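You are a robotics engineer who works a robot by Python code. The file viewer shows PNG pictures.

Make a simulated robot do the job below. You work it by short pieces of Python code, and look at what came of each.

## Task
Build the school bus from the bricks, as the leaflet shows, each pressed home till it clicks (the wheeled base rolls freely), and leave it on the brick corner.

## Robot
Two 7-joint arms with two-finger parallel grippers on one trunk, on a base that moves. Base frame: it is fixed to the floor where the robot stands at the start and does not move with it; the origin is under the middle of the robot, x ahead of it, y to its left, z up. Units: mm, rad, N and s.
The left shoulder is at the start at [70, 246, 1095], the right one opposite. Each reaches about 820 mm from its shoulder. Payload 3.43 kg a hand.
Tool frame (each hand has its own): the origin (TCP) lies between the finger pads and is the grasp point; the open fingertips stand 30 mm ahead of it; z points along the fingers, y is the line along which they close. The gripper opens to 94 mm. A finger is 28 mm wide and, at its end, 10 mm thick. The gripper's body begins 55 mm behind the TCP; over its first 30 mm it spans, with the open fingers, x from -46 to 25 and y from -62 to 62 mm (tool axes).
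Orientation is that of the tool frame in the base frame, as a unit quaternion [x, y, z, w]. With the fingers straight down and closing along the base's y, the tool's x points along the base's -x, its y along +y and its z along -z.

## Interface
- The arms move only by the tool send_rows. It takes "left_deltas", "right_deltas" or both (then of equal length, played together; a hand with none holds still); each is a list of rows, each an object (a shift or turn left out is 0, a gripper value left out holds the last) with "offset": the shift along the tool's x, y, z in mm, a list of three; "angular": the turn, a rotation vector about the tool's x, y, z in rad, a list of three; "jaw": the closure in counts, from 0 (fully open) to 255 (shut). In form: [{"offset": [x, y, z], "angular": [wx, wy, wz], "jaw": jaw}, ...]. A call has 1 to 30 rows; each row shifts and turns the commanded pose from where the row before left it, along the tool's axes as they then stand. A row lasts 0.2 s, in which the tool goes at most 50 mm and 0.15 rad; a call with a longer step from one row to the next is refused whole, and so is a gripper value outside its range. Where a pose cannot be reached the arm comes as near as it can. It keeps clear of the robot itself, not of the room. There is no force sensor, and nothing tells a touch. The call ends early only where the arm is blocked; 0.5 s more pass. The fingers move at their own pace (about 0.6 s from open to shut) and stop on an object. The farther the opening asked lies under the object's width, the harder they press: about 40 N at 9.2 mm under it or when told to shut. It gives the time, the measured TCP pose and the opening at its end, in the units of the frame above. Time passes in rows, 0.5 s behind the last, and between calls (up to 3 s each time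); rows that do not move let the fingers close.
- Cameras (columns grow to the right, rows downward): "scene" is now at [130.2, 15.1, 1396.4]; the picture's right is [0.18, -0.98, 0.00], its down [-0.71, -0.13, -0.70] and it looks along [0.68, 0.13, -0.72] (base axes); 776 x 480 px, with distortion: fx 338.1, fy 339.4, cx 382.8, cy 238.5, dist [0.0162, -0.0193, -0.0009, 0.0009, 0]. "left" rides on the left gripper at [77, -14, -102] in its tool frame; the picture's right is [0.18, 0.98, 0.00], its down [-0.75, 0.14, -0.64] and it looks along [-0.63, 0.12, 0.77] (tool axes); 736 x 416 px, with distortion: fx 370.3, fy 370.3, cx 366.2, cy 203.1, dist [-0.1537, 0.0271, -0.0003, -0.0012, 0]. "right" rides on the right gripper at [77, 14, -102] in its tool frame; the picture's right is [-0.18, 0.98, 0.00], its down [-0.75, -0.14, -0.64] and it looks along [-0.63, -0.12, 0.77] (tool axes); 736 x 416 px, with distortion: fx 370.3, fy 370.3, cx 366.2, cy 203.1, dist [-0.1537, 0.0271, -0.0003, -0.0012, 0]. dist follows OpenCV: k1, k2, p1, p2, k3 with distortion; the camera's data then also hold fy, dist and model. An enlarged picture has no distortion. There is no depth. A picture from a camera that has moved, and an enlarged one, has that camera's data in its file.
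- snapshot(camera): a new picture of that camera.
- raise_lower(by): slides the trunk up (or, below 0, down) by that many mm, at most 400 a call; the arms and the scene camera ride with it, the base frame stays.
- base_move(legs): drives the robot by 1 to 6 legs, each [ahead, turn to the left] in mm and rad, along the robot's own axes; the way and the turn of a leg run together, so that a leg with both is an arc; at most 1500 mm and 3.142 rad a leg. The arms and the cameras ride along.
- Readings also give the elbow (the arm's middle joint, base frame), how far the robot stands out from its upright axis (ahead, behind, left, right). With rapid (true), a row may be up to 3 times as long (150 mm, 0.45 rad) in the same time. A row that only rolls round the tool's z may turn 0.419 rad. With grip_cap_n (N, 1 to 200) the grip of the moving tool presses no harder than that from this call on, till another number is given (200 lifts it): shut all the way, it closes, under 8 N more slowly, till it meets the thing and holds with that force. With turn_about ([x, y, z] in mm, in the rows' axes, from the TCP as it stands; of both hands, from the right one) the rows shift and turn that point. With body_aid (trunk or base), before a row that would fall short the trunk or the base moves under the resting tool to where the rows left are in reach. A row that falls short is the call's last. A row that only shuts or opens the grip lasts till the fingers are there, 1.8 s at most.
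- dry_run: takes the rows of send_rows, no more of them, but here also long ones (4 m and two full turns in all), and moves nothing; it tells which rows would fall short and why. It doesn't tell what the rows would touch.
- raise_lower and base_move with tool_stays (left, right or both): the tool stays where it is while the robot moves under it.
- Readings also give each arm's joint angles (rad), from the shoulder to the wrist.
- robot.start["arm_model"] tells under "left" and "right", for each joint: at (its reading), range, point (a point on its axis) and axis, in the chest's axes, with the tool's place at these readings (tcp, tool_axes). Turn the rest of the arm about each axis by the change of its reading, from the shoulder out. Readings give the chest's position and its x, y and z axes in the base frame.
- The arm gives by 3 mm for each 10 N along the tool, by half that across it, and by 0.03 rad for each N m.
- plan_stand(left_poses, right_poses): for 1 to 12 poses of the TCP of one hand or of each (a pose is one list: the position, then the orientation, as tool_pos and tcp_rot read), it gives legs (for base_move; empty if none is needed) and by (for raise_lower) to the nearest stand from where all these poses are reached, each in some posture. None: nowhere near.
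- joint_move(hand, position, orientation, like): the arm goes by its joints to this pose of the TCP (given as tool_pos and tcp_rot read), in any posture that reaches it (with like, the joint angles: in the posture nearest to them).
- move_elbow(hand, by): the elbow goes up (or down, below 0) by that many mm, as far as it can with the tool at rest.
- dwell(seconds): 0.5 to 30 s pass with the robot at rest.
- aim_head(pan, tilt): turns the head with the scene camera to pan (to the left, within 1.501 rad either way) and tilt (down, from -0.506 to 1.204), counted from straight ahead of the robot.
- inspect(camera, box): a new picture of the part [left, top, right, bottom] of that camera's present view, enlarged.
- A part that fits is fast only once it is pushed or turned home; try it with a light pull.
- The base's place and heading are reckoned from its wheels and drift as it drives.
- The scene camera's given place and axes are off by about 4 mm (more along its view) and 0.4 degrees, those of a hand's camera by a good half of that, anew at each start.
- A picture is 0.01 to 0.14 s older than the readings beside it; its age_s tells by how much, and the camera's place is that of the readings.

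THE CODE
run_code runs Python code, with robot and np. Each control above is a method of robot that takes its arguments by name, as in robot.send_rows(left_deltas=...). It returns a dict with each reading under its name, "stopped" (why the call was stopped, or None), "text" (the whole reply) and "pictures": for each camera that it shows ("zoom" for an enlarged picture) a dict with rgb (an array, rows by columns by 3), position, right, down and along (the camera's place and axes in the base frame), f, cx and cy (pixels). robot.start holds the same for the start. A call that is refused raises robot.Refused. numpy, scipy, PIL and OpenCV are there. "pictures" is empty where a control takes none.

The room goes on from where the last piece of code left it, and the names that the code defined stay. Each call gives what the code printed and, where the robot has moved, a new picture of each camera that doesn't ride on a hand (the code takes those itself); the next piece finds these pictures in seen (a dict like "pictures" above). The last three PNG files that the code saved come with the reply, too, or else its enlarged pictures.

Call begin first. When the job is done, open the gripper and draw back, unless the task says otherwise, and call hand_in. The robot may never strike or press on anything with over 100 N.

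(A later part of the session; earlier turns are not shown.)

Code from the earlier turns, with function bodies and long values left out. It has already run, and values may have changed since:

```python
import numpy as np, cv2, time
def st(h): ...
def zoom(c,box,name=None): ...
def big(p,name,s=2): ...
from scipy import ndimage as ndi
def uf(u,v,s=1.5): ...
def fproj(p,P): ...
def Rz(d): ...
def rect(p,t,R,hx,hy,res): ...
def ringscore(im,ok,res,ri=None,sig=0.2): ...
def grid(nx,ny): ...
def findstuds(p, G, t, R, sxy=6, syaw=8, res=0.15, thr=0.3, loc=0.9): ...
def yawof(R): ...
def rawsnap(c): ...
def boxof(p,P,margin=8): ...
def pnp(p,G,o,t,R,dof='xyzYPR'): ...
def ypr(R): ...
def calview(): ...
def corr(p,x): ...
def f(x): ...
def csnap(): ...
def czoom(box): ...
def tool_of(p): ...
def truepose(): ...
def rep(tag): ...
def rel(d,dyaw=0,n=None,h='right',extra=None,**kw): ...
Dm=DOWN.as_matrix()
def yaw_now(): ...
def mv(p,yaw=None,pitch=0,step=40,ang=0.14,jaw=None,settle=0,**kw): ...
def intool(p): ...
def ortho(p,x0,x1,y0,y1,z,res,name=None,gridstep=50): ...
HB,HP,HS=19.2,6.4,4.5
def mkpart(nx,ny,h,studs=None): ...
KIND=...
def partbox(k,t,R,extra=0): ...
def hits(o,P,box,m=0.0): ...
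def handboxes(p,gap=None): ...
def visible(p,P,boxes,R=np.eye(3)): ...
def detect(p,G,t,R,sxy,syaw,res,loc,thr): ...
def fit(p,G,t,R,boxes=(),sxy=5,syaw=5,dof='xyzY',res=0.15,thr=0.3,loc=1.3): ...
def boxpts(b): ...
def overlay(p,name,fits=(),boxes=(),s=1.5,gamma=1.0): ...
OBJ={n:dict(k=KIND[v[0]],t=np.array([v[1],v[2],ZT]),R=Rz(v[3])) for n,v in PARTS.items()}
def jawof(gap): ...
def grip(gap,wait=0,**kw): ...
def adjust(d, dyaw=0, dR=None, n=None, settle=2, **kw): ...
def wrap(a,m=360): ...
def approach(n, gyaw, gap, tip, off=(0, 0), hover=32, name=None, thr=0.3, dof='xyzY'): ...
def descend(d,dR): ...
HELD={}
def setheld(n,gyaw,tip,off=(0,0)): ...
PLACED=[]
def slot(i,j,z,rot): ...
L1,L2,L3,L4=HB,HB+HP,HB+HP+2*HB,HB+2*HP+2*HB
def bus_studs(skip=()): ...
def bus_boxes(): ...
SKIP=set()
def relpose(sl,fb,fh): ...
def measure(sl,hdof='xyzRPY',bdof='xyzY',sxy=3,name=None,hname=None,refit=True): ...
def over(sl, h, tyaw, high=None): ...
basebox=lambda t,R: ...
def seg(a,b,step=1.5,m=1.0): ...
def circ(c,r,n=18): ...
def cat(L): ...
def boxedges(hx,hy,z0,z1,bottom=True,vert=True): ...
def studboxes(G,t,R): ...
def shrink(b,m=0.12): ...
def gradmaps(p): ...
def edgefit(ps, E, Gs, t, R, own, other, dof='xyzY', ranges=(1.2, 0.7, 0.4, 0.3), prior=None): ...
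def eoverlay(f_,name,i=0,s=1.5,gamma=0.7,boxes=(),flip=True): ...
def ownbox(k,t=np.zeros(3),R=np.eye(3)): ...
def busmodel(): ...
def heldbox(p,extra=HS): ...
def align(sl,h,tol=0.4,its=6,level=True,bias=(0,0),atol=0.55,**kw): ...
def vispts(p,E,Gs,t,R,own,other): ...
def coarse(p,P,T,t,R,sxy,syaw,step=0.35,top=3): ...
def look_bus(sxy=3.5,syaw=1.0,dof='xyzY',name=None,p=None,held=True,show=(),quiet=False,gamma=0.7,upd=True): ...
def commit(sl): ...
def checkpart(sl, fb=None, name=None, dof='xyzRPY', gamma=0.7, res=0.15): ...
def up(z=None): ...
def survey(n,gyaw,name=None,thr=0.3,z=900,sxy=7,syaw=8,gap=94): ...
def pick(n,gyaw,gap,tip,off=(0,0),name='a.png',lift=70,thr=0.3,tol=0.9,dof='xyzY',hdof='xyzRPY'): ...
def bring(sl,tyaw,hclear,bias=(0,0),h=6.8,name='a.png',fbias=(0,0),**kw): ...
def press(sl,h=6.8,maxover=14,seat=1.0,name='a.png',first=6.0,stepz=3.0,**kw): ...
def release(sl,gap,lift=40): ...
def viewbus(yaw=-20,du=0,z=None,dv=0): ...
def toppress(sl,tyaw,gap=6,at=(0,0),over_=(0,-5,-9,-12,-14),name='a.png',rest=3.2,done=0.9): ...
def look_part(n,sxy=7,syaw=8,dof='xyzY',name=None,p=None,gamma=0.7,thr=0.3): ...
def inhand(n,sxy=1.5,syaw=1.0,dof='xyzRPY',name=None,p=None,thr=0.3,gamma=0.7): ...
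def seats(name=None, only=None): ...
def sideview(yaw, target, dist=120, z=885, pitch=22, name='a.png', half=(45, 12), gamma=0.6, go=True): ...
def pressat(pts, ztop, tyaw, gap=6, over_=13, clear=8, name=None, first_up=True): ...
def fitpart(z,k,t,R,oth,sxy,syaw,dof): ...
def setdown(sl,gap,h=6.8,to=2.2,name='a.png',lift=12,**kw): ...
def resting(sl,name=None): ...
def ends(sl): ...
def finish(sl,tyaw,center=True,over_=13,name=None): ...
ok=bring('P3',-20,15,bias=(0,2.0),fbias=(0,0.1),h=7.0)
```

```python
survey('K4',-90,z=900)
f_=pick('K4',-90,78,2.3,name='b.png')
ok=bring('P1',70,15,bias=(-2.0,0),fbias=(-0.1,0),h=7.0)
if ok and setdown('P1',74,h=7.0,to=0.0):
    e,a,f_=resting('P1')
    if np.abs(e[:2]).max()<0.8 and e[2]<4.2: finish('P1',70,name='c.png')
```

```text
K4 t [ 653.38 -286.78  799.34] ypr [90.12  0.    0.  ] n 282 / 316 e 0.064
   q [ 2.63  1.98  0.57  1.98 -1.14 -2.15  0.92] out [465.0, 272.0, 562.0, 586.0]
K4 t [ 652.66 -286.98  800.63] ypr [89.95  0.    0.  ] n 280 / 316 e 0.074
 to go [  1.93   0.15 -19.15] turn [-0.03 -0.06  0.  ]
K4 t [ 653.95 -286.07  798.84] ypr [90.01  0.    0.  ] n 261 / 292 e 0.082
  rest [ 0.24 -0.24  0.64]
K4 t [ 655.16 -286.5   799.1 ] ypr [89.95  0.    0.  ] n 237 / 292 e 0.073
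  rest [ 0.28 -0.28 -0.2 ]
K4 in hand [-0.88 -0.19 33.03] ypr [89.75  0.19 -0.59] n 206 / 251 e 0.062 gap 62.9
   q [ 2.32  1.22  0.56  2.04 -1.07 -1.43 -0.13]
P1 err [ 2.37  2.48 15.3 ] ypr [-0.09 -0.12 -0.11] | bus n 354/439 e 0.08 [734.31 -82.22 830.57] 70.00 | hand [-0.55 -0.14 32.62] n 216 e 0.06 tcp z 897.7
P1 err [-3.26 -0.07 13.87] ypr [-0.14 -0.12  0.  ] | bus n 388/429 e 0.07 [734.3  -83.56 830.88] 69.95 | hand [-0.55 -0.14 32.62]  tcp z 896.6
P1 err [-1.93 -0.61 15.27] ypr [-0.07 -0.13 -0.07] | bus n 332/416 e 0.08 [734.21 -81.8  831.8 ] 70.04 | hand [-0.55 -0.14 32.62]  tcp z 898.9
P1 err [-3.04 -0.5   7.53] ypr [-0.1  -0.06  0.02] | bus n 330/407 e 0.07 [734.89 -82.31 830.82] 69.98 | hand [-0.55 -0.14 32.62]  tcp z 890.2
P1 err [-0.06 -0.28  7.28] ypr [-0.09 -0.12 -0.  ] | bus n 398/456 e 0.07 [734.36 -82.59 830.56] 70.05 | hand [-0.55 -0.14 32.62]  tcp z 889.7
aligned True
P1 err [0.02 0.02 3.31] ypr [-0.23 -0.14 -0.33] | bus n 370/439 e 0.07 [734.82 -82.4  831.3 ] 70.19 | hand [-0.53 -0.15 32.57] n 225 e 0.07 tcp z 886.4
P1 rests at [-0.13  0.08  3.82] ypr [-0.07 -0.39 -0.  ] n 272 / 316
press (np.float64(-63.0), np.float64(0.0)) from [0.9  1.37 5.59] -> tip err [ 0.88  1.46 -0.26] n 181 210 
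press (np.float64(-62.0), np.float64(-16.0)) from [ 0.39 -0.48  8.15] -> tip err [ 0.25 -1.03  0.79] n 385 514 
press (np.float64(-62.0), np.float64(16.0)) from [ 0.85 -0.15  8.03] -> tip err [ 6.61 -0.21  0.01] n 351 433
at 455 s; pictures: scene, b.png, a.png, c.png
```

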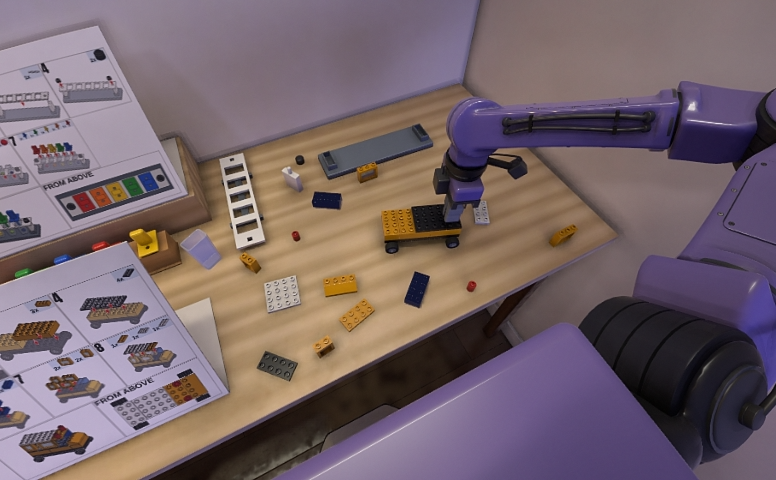

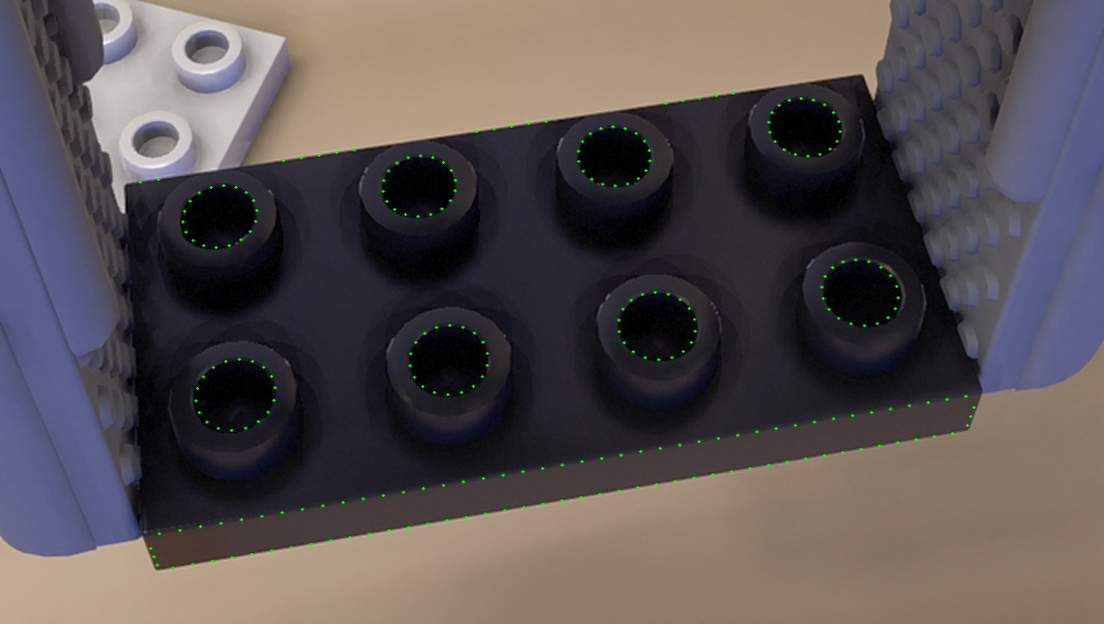

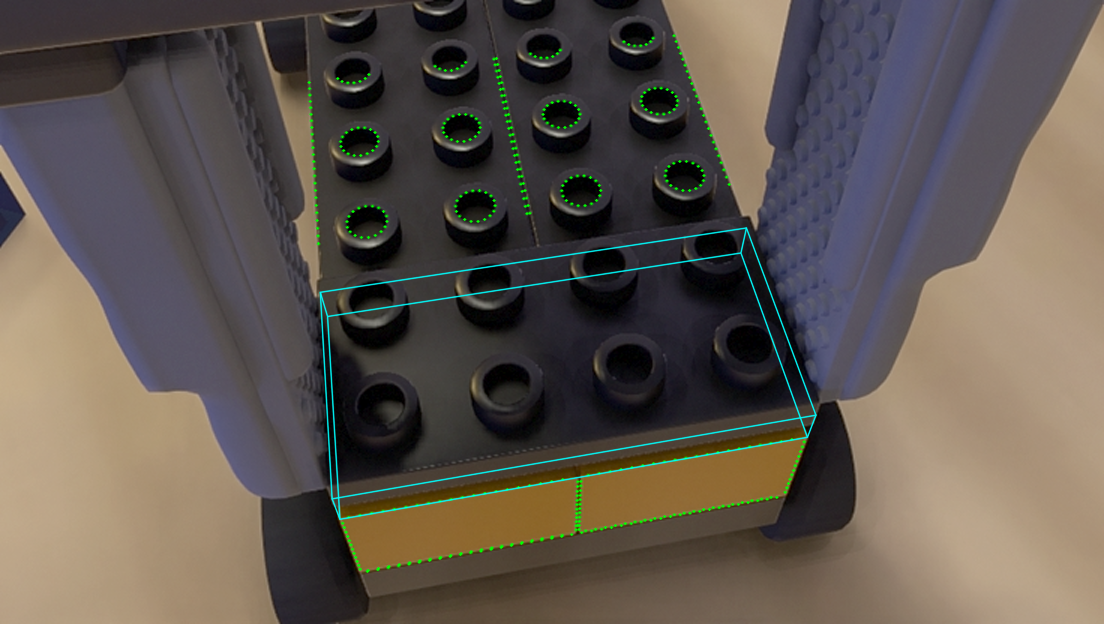

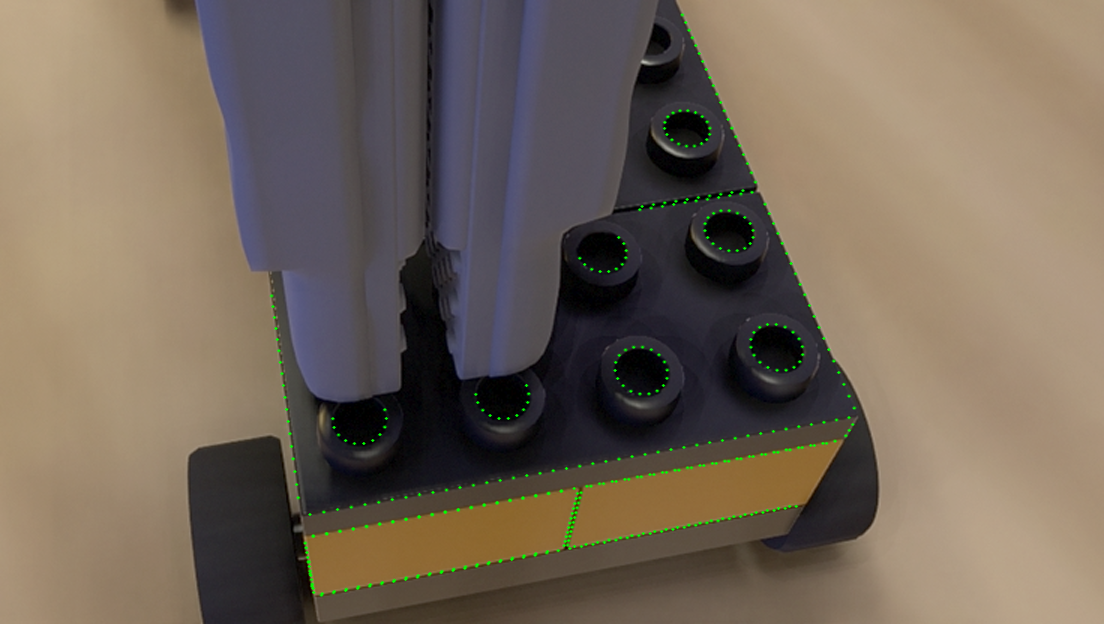

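```python
up(); mv([660,150,960],120,jaw=0); st('right')
survey('K3',90,z=900,name='a.png')
```

```text
right pos [658.71 148.22 958.4 ] yaw,pitch,roll [119.78  -0.26  -0.02] gap 93.9 q [ 2.14  0.46  1.06  2.09 -0.84 -1.34 -0.29] chest z 1147.3
K3 t [596.04 277.73 799.25] ypr [45.27  0.    0.  ] n 274 / 317 e 0.068
   q [ 1.98 -0.02  1.14  1.91 -0.95 -1.23 -0.22] out [465.0, 272.0, 563.0, 310.0]
at 460 s; pictures: scene, a.png
```

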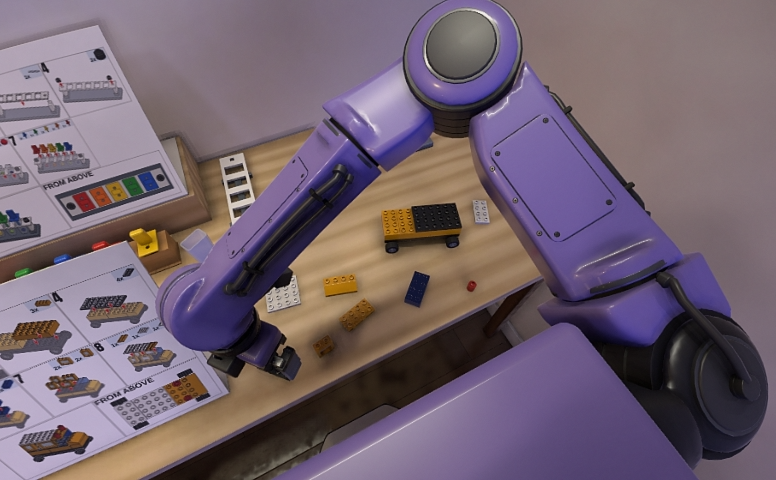

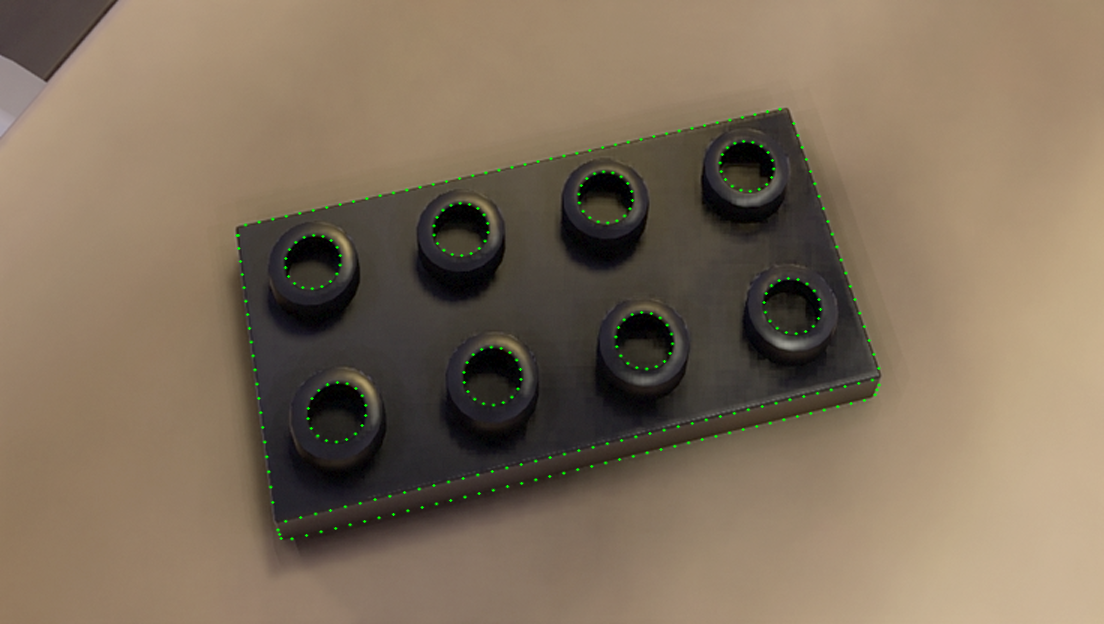

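```python
f_=pick('K3',90,78,2.3,name='b.png')
ok=bring('P4',70,15,bias=(2.0,0),fbias=(0.1,0),h=7.0)
if ok and setdown('P4',74,h=7.0,to=0.0):
    e,a,f_=resting('P4')
    if np.abs(e[:2]).max()<0.8 and e[2]<4.2: finish('P4',70,name='c.png')
```

```text
K3 t [595.76 277.33 800.37] ypr [45.23  0.    0.  ] n 230 / 316 e 0.085
 to go [ -0.9    0.83 -19.19] turn [-0.17 -0.25 -0.15]
K3 t [596.22 278.36 798.69] ypr [45.4  0.   0. ] n 239 / 292 e 0.076
  rest [-0.4   0.38 -2.32]
K3 t [595.05 278.1  799.93] ypr [45.32  0.    0.  ] n 240 / 292 e 0.076
  rest [ 0.37 -0.09 -0.09]
K3 in hand [-0.56 -0.25 33.07] ypr [-90.33  -0.3    1.05] n 209 / 251 e 0.062 gap 62.9
   q [ 2.18  0.86  0.67  1.94 -0.97 -1.27 -0.04]
P4 err [ 1.38 -0.11 15.69] ypr [ 0.2  -0.63  0.2 ] | bus n 395/467 e 0.08 [734.02 -84.43 830.98] 70.12 | hand [-0.47 -0.17 33.07] n 230 e 0.07 tcp z 898.9
P4 err [ 1.65 -0.48  8.16] ypr [ 0.18 -0.61  0.27] | bus n 385/464 e 0.07 [734.55 -84.03 830.07] 70.23 | hand [-0.47 -0.17 33.07]  tcp z 890.5
P4 err [-0.21  0.58  7.2 ] ypr [ 0.2  -0.55  0.24] | bus n 368/437 e 0.07 [734.13 -85.1  831.86] 70.17 | hand [-0.47 -0.17 33.07]  tcp z 891.3
P4 err [-0.18  0.63  7.07] ypr [ 0.19 -0.54  0.26] | bus n 368/435 e 0.07 [734.13 -85.17 831.86] 70.17 | hand [-0.47 -0.17 33.07]  tcp z 891.2
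P4 err [ 0.8  -0.51  6.8 ] ypr [ 0.19 -0.63  0.26] | bus n 382/467 e 0.07 [733.71 -83.16 831.66] 70.22 | hand [-0.47 -0.17 33.07]  tcp z 890.7
P4 err [-0.23 -0.44  6.75] ypr [ 0.21 -0.54  0.15] | bus n 357/435 e 0.07 [734.72 -84.22 832.21] 70.17 | hand [-0.47 -0.17 33.07]  tcp z 891.2
P4 err [-0.19 -0.49  6.78] ypr [ 0.19 -0.54  0.15] | bus n 365/434 e 0.07 [734.66 -84.24 832.18] 70.16 | hand [-0.47 -0.17 33.07]  tcp z 891.2
P4 err [0.11 0.75 7.52] ypr [ 0.17 -0.62  0.2 ] | bus n 374/435 e 0.07 [733.77 -83.8  831.93] 70.19 | hand [-0.47 -0.17 33.07]  tcp z 891.7
P4 err [ 0.08 -0.15  7.23] ypr [ 0.19 -0.55  0.26] | bus n 365/438 e 0.07 [733.25 -83.75 832.32] 70.11 | hand [-0.47 -0.17 33.07]  tcp z 891.8
aligned True
P4 err [ 0.62 -0.07  2.84] ypr [ 0.06 -0.44  0.07] | bus n 405/468 e 0.07 [733.77 -82.99 831.81] 70.32 | hand [-0.22 -0.13 32.74] n 176 e 0.07 tcp z 886.6
P4 rests at [ 0.44 -0.01  3.07] ypr [ 0.04 -0.33  0.35] n 207 / 269
press (np.float64(32.0), np.float64(0.0)) from [-0.65  0.75  8.96] -> tip err [ 1.32  0.45 -0.01] n 201 385 
press (np.float64(32.0), np.float64(-16.0)) from [-0.   -0.3   7.55] -> tip err [ 0.31 -0.34 -0.06] n 470 661 
press (np.float64(32.0), np.float64(16.0)) from [-0.37  0.05  8.36] -> tip err [1.44 1.25 0.05] n 277 571
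at 495 s; pictures: scene, b.png, a.png, c.png
```

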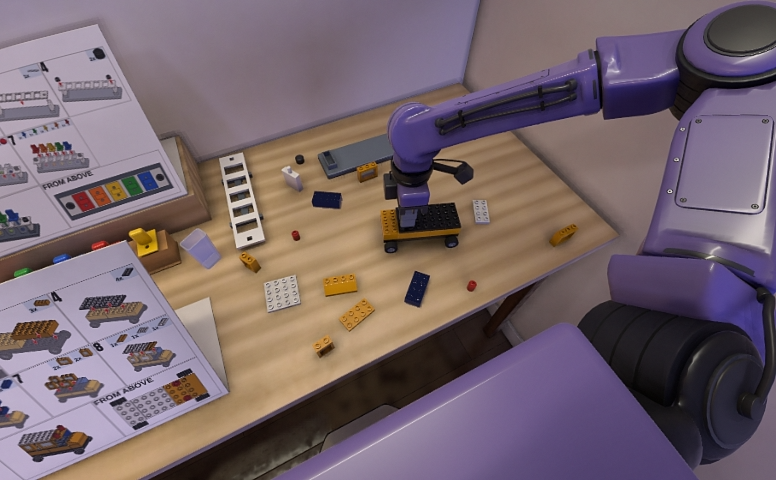

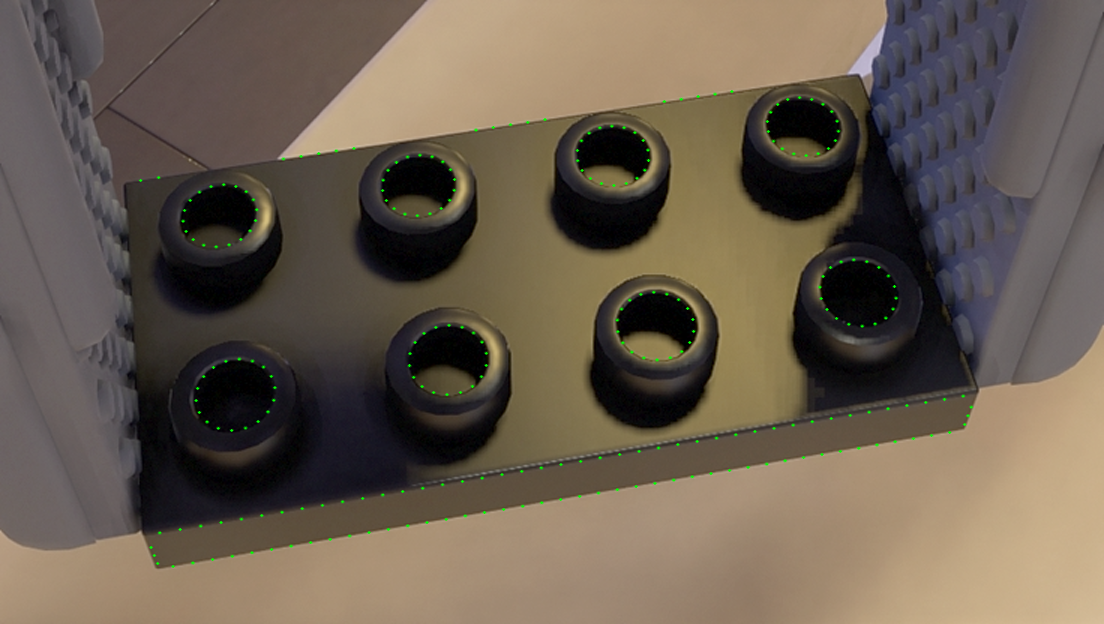

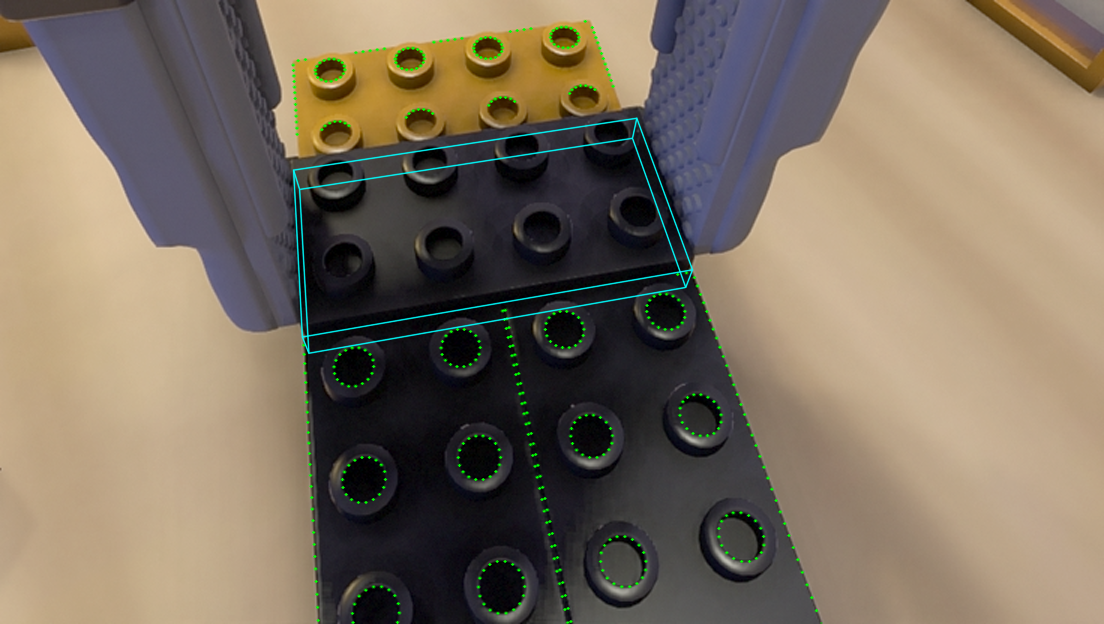

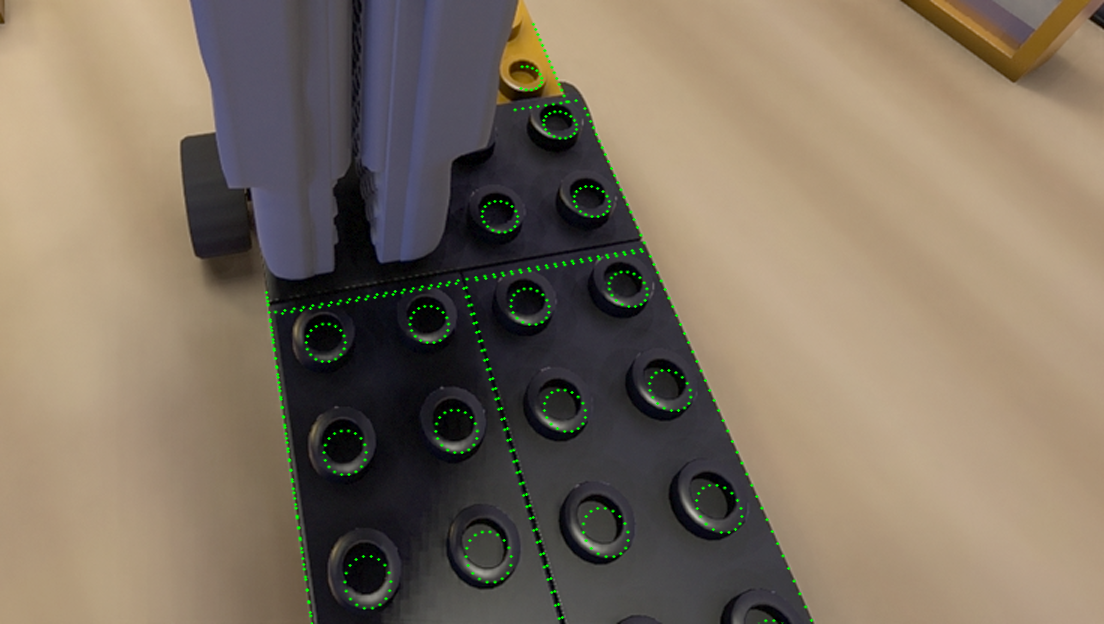

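```python
def coarse(p,P,T,t,R,sxy,syaw,step=0.3,top=3):
    if len(P)>500: ii=np.linspace(0,len(P)-1,500).astype(int); P,T=P[ii],T[ii]
    sc=np.linalg.norm(t+R@P.mean(0)-p['position'])/p['f']; sg=max(1.0,0.16/sc)
    g=np.log(p['rgb'].astype(np.float32)+14); gx=ndi.gaussian_filter(g,(sg,sg,0),order=(0,1,0))*sg; gy=ndi.gaussian_filter(g,(sg,sg,0),order=(1,0,0))*sg
    Jxx,Jxy,Jyy=(gx*gx).sum(2),(gx*gy).sum(2),(gy*gy).sum(2); nm=Jxx+Jyy+0.05**2; M=np.dstack([(Jxx-Jyy)/nm,2*Jxy/nm,(Jxx+Jyy)/nm]).astype(np.float32)
    c0=P.mean(0); rad=np.linalg.norm((P-c0)[:,:2],axis=1).max(); d=np.arange(-sxy,sxy+1e-6,step); D=np.array([[a,b,0] for a in d for b in d]); res=[]
    da=np.degrees(0.6/rad); na=int(syaw/da)
    for a in np.arange(-na,na+1)*da:
        Ra=R@Rz(a); ta=t+R@c0-Ra@c0; W=ta+P@Ra.T; u=fproj(p,W); tg=fproj(p,W+T@Ra.T*0.1)-u; th=np.arctan2(tg[:,0],-tg[:,1])
        jx=fproj(p,W+R[:,0])-u; jy=fproj(p,W+R[:,1])-u
        q=(u[None]+D[:,0,None,None]*jx[None]+D[:,1,None,None]*jy[None]).astype(np.float32); m=cv2.remap(M,q[...,0],q[...,1],cv2.INTER_LINEAR)
        s_=(m[...,0]*np.cos(2*th)+m[...,1]*np.sin(2*th)+0.3*m[...,2]).mean(1); S2=s_.reshape(len(d),len(d))
        lm=np.flatnonzero((S2==ndi.maximum_filter(S2,3)).ravel()); lm=lm[np.argsort(-s_[lm])[:4]]
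        res+=[(s_[j],ta+R@D[j],Ra,D[j]) for j in lm]
    res.sort(key=lambda r:-r[0]); out=[]
    for r_ in res:
        if all(np.linalg.norm(r_[3]-o[3])>0.7 for o in out): out.append(r_)
        if len(out)>=top+1: break
    return [o[:3] for o in out]
z=sideview(160,(-12,-32,22),dist=75,z=895,pitch=20,half=(72,12),name='a.png')
z=sideview(-20,(-12,32,22),dist=50,z=905,pitch=12,half=(72,12),name='b.png'); st('right')
```

```text
right pos [653.54 -65.6  904.9 ] yaw,pitch,roll [-19.9  -11.84  -0.47] gap 93.7 q [ 2.41  1.19  0.49  2.44 -1.43 -1.39  1.92] chest z 1145.0
at 507 s; pictures: scene, a.png, b.png
```

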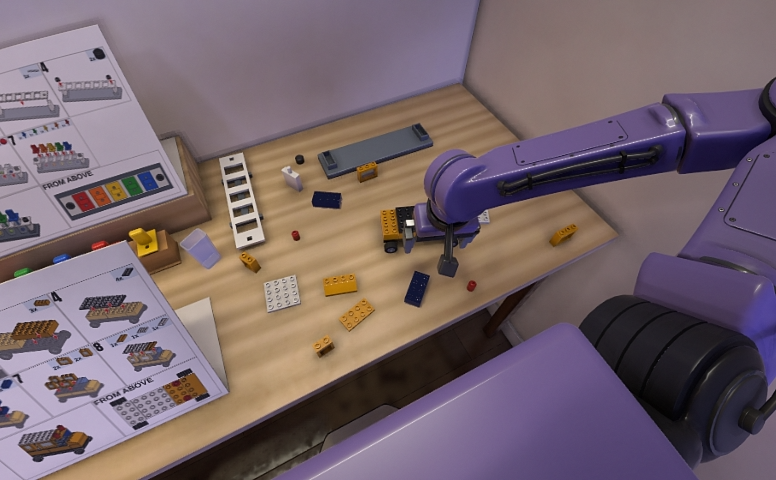

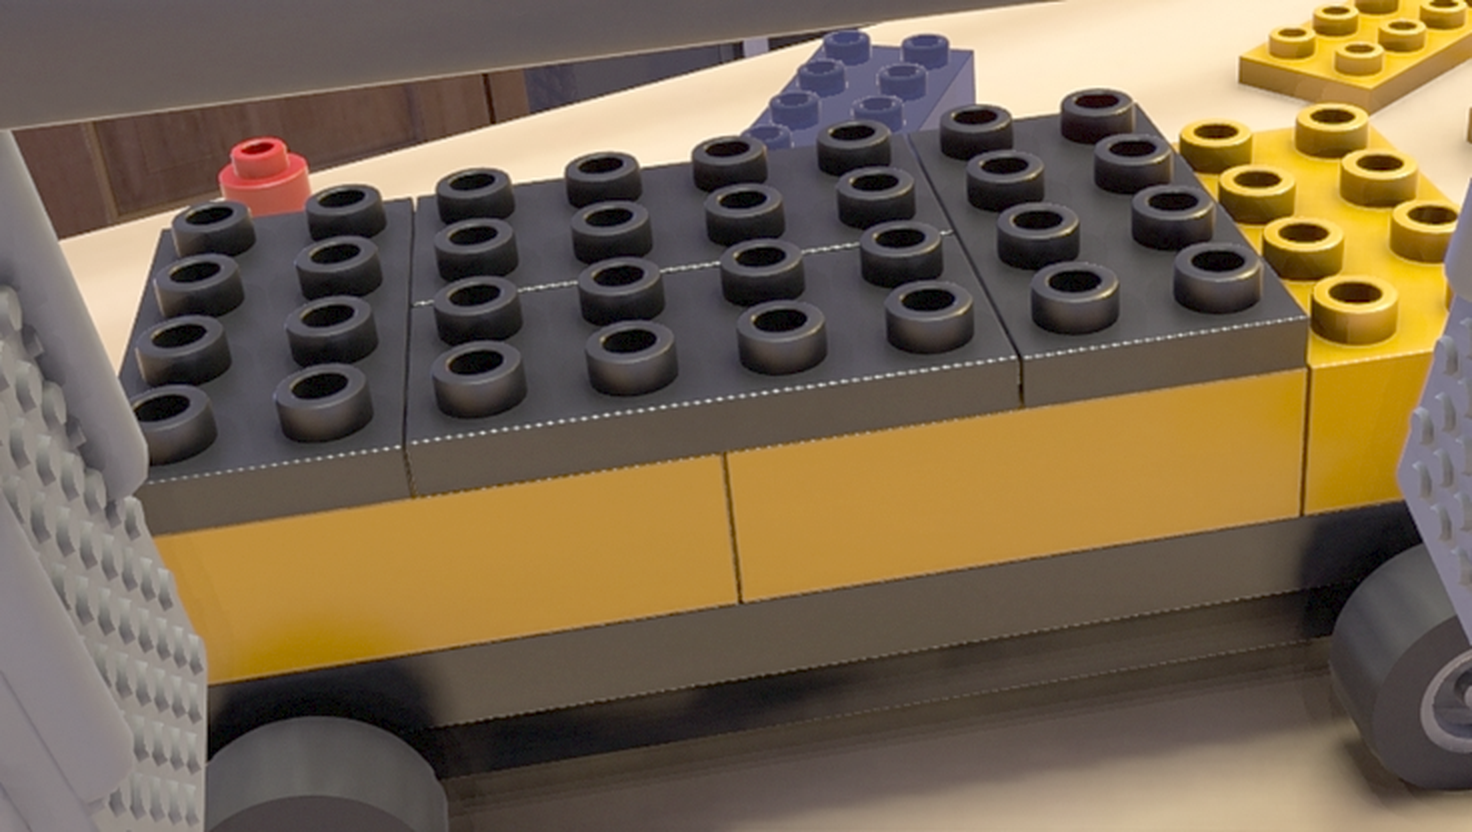

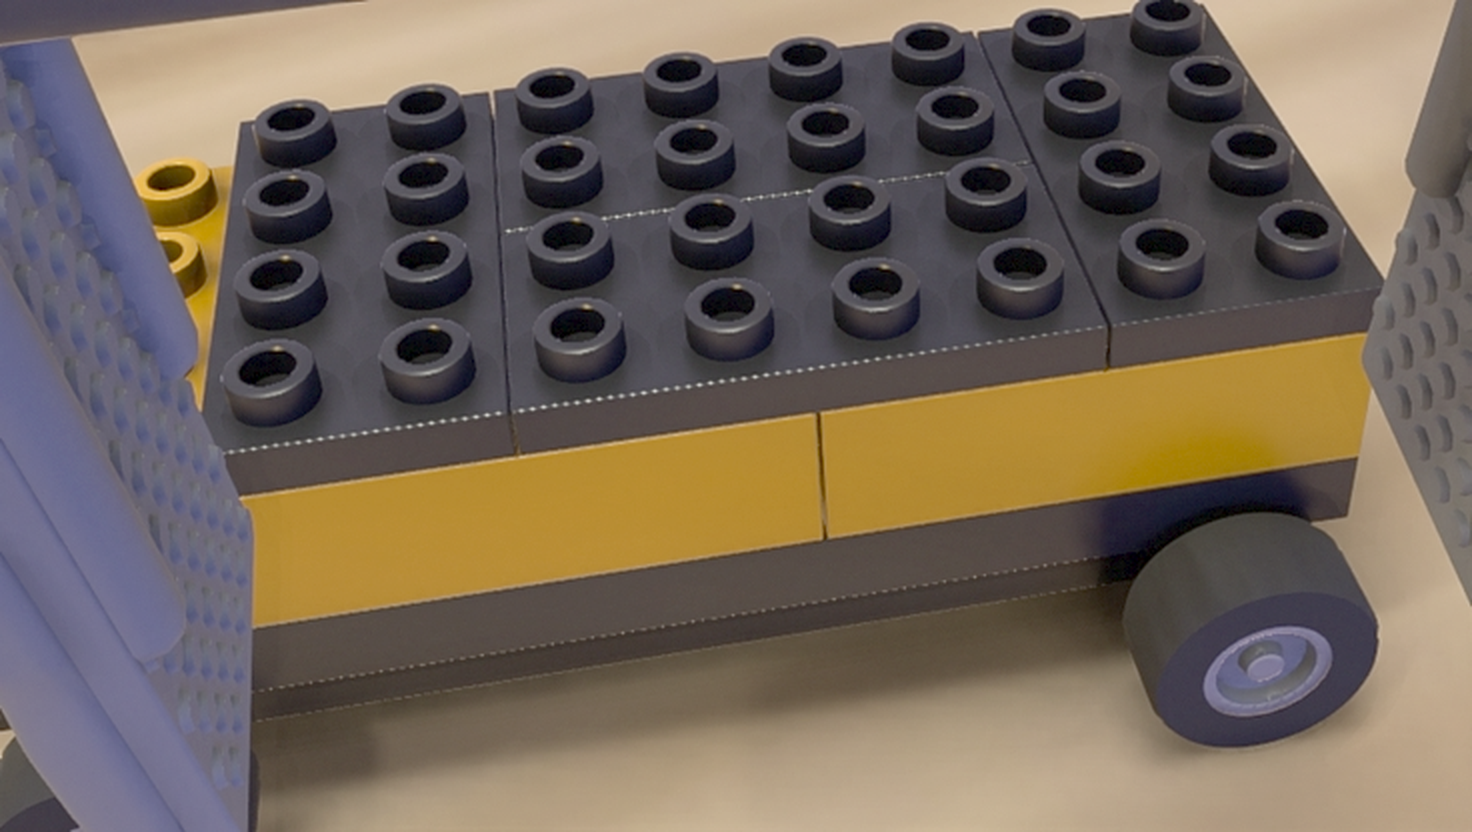

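```python
survey('SL',270,z=905,name='a.png')
f_=pick('SL',270,80,3.0,name='b.png')
```

```text
SL t [686.61 120.14 797.08] ypr [-105.85    0.      0.  ] n 147 / 202 e 0.073
   q [ 1.82  0.6   1.17  2.03 -1.06 -1.49 -1.05] out [507.0, 272.0, 562.0, 459.0]
SL t [686.5  119.88 798.45] ypr [-105.73    0.      0.  ] n 164 / 200 e 0.082
 to go [  2.92   0.23 -32.36] turn [-0.08  0.17  0.18]
SL t [687.19 121.06 799.17] ypr [-105.85    0.      0.  ] n 147 / 200 e 0.065
  rest [-0.87  0.51 -1.61]
SL t [687.35 119.64 798.31] ypr [-105.98    0.      0.  ] n 150 / 200 e 0.061
  rest [ 0.05 -0.04 -0.37]
SL in hand [-0.39 -0.15 33.31] ypr [90.03 -0.06 -1.11] n 137 / 180 e 0.044 gap 62.6
at 521 s; pictures: scene, a.png, b.png
```

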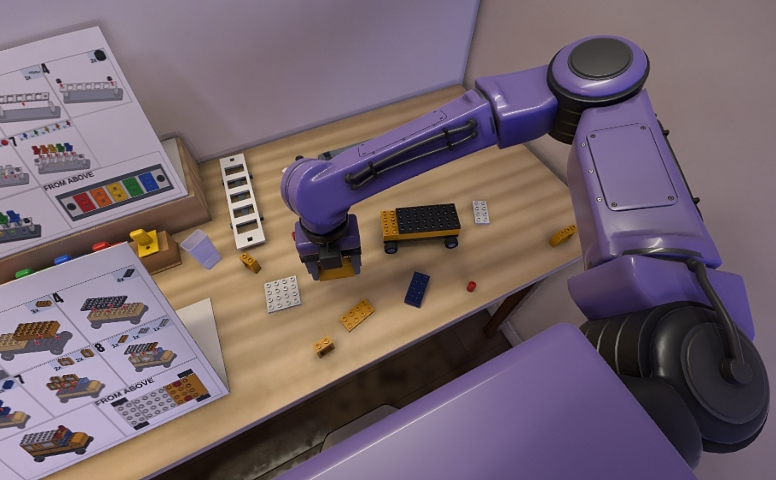

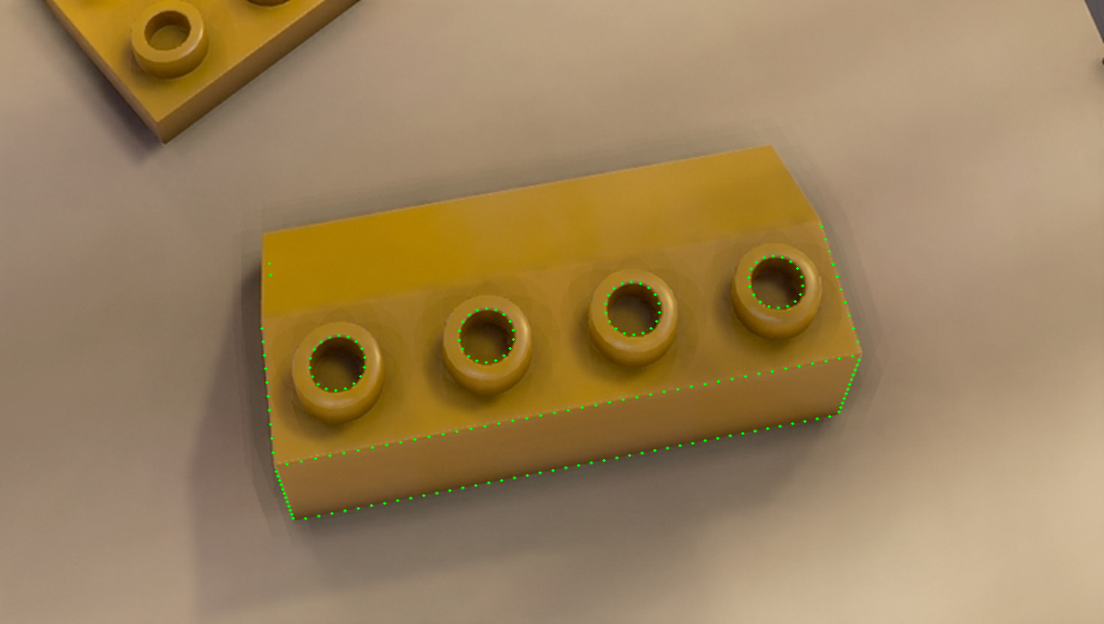

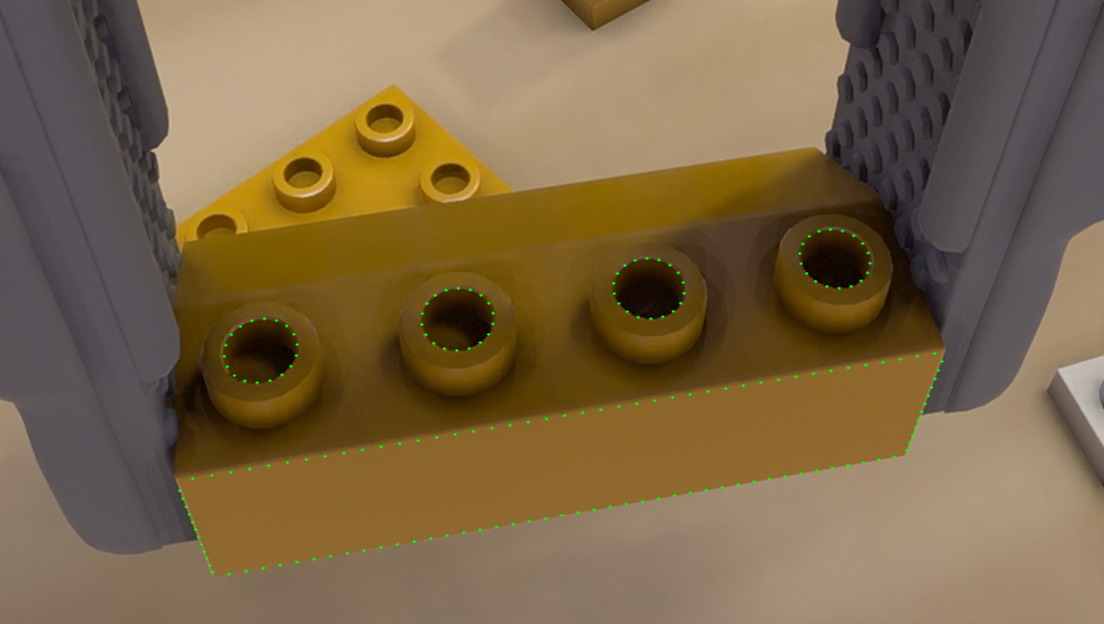

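```python
HELD['R']=Dm.T@Rz(90); inhand('SL',dof='xyzY')
ok=bring('S',70,16,bias=(2.2,0),fbias=(0.1,0),h=7.0,hdof='xyzY')
if ok: print(press('S',h=7.0,maxover=15,seat=-5,hdof='xyzY',stepz=4.0))
```

```text
SL in hand [-0.33 -0.2  33.5 ] ypr [89.94 -0.    0.  ] n 137 / 180 e 0.055 gap 62.6
   q [ 2.    0.85  0.89  1.9  -1.02 -1.37  0.09]
S err [ 0.6   1.91 15.09] ypr [-0.1   0.13 -0.08] | bus n 285/373 e 0.07 [734.33 -83.09 831.21] 70.25 | hand [-0.17 -0.15 33.62] n 157 e 0.08 tcp z 899.1
S err [ 1.59 -0.27 16.23] ypr [-0.09  0.11 -0.05] | bus n 298/384 e 0.07 [733.76 -81.32 832.19] 70.21 | hand [-0.17 -0.15 33.62]  tcp z 901.2
S err [ 1.78 -0.69  7.21] ypr [-0.12  0.12 -0.14] | bus n 273/366 e 0.07 [735.36 -82.23 832.12] 70.34 | hand [-0.17 -0.15 33.62]  tcp z 892.1
S err [-0.24  0.59  7.25] ypr [-0.11  0.06 -0.08] | bus n 258/342 e 0.07 [735.28 -81.6  831.24] 70.19 | hand [-0.17 -0.15 33.62]  tcp z 891.3
S err [1.08 0.24 7.  ] ypr [-0.1   0.08 -0.06] | bus n 281/373 e 0.07 [734.43 -82.71 831.97] 70.25 | hand [-0.17 -0.15 33.62]  tcp z 891.8
S err [0.05 0.29 6.89] ypr [-0.11  0.14 -0.07] | bus n 258/340 e 0.07 [734.34 -81.75 831.9 ] 70.24 | hand [-0.17 -0.15 33.62]  tcp z 891.6
aligned True
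S err [ 0.48 -0.09  2.83] ypr [-0.14  0.19 -0.17] | bus n 259/340 e 0.07 [735.11 -81.82 832.6 ] 70.42 | hand [-0.07 -0.13 33.53] n 124 e 0.07 tcp z 888.2
  cmd -3.0 S err [ 0.48 -0.13  2.53] ypr [-0.16 -0.14 -0.11] | bus n 267/340 e 0.07 [735.27 -81.9  833.12] 70.38 | hand [-0.08 -0.13 33.53] n 124 e 0.07 tcp z 888.4
  cmd -7.0 S err [ 0.48 -0.13  2.13] ypr [-0.13 -0.16 -0.17] | bus n 259/345 e 0.07 [735.06 -79.87 831.98] 70.41 | hand [-0.07 -0.13 33.52] n 124 e 0.07 tcp z 886.8
  cmd -11.0 S err [ 0.46 -0.19 -0.56] ypr [-0.2  -0.14 -0.19] | bus n 269/345 e 0.07 [736.61 -80.47 831.84] 70.44 | hand [-0.1  -0.15 33.53] n 120 e 0.07 tcp z 884.0
  cmd -15.0 S err [ 0.47 -0.18 -0.53] ypr [-0.18 -0.2  -0.2 ] | bus n 271/350 e 0.07 [735.33 -79.61 831.7 ] 70.42 | hand [-0.1  -0.15 33.53] n 121 e 0.07 tcp z 883.9
False
at 535 s; pictures: scene, a.png
```

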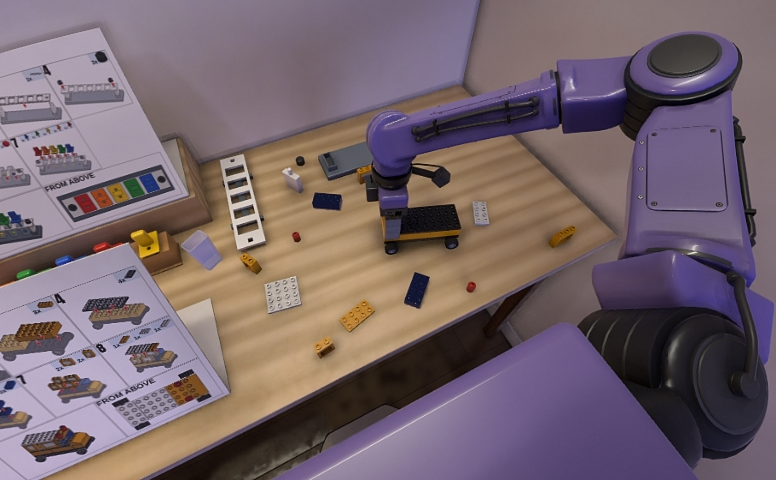

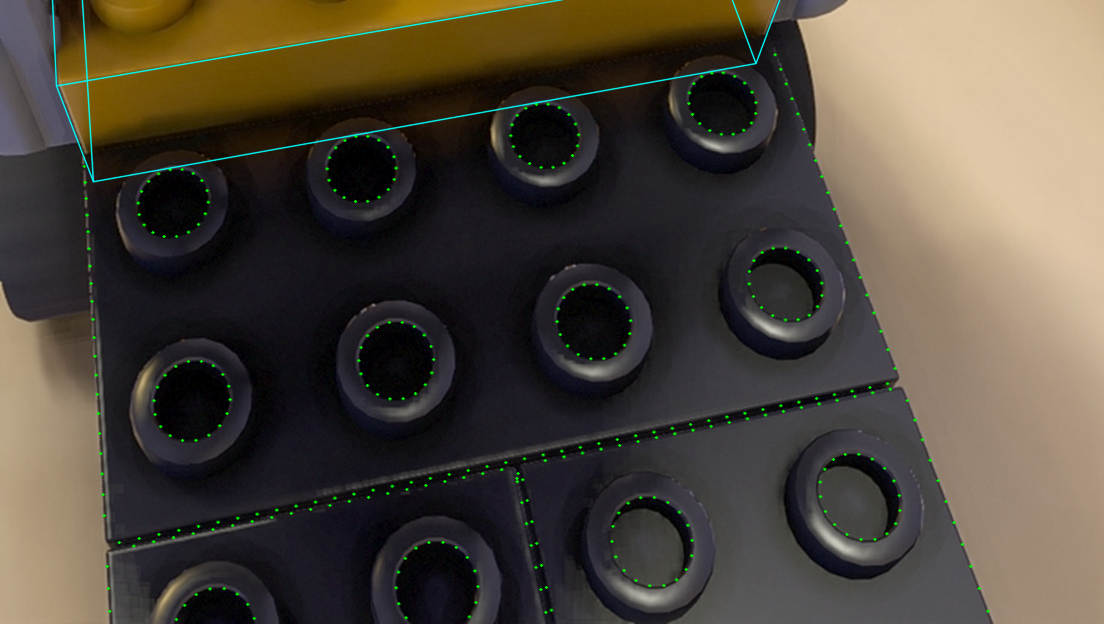

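```python
release('S',76,lift=35)
pressat([(58,-16),(58,16)],L1+HB+HS,70,first_up=False)
z=sideview(160,(55,-32,24),dist=75,z=905,pitch=20,half=(36,12),name='a.png')
zs=zoom('scene',[365,195,435,260],'b.png')
```

```text
press (58, -16) from [ 0.26 -0.53  6.84] -> tip err [ 1.24 -1.03 -0.21] n 348 481 
press (58, 16) from [-0.46  0.22  7.44] -> tip err [-0.21 -0.1  -0.09] n 398 551
at 552 s; pictures: scene, a.png, b.png
```

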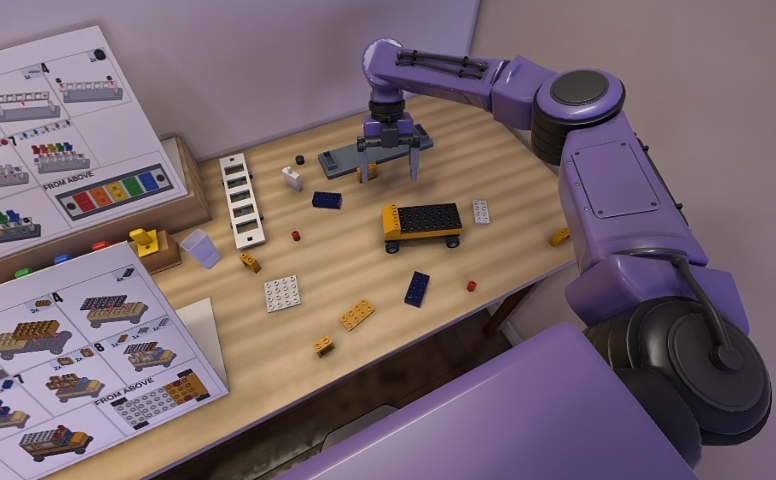

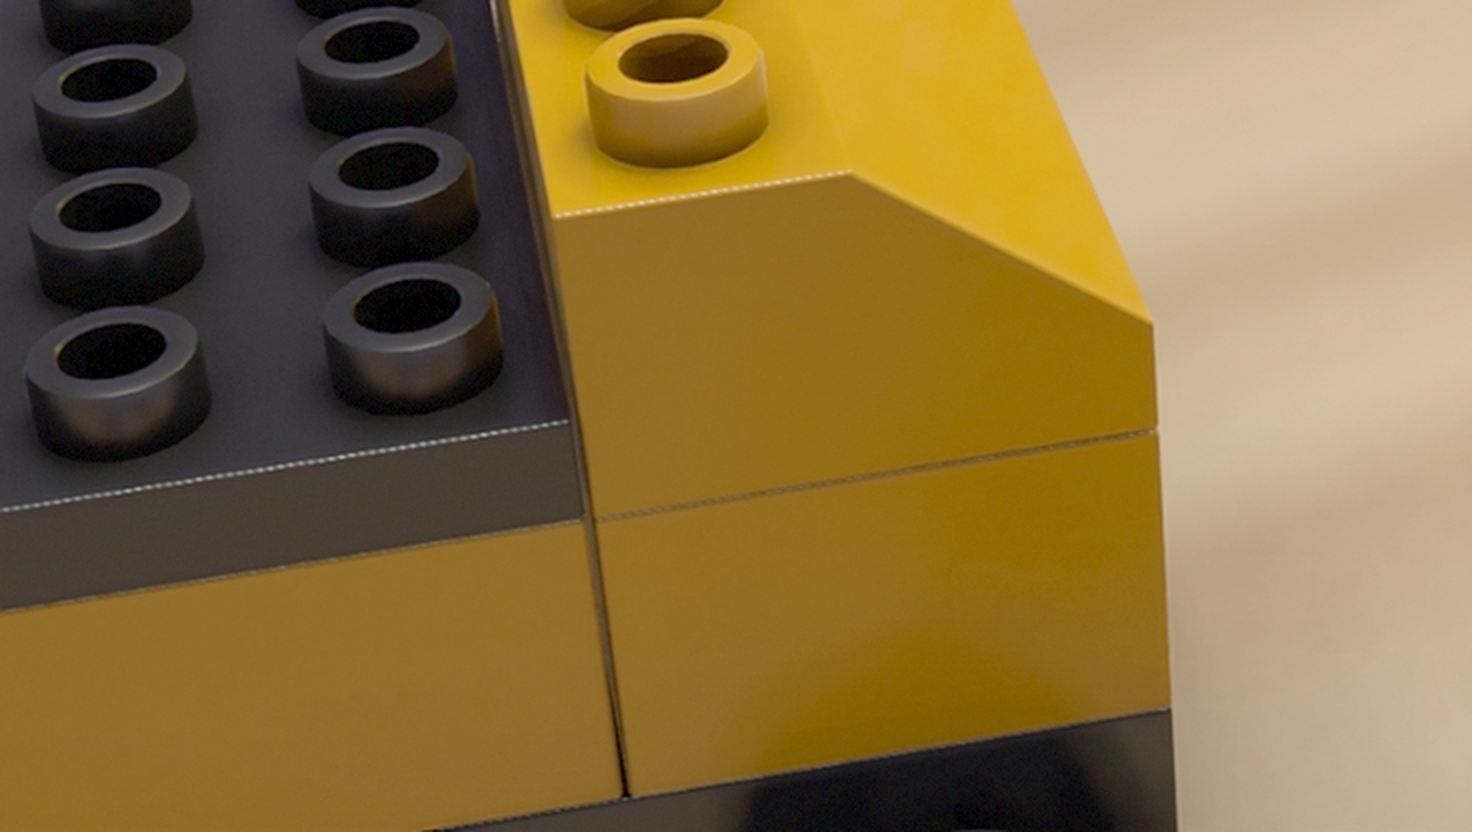

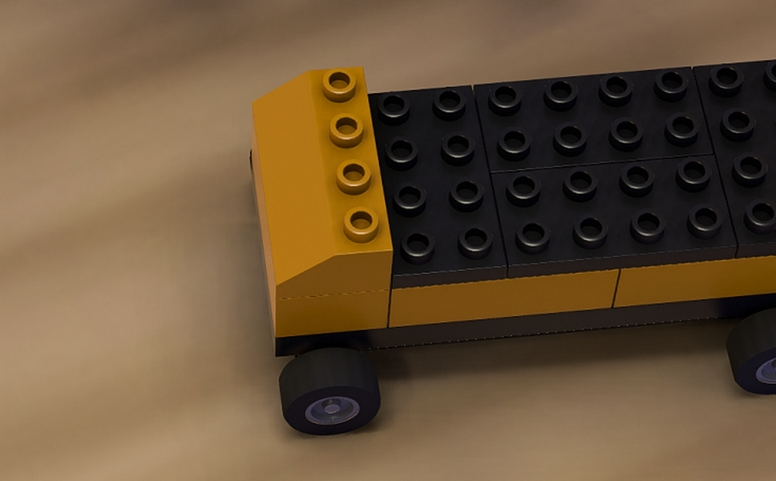

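```python
import copy
kb=copy.deepcopy(KIND['brick']); KIND['blue']=kb
OBJ['U1']['k']=kb; OBJ['U2']['k']=kb
MINFRAC=0.3
survey('U1',-90,z=910,name='a.png',gap=84)
```

```text
U1 t [903.43  66.98 798.38] ypr [58.47  0.    0.  ] n 314 / 335 e 0.053
   q [ 1.97  0.12  0.58  1.07 -0.32 -1.27  1.37] out [684.0, 272.0, 563.0, 338.0]
at 560 s; pictures: scene, a.png
```

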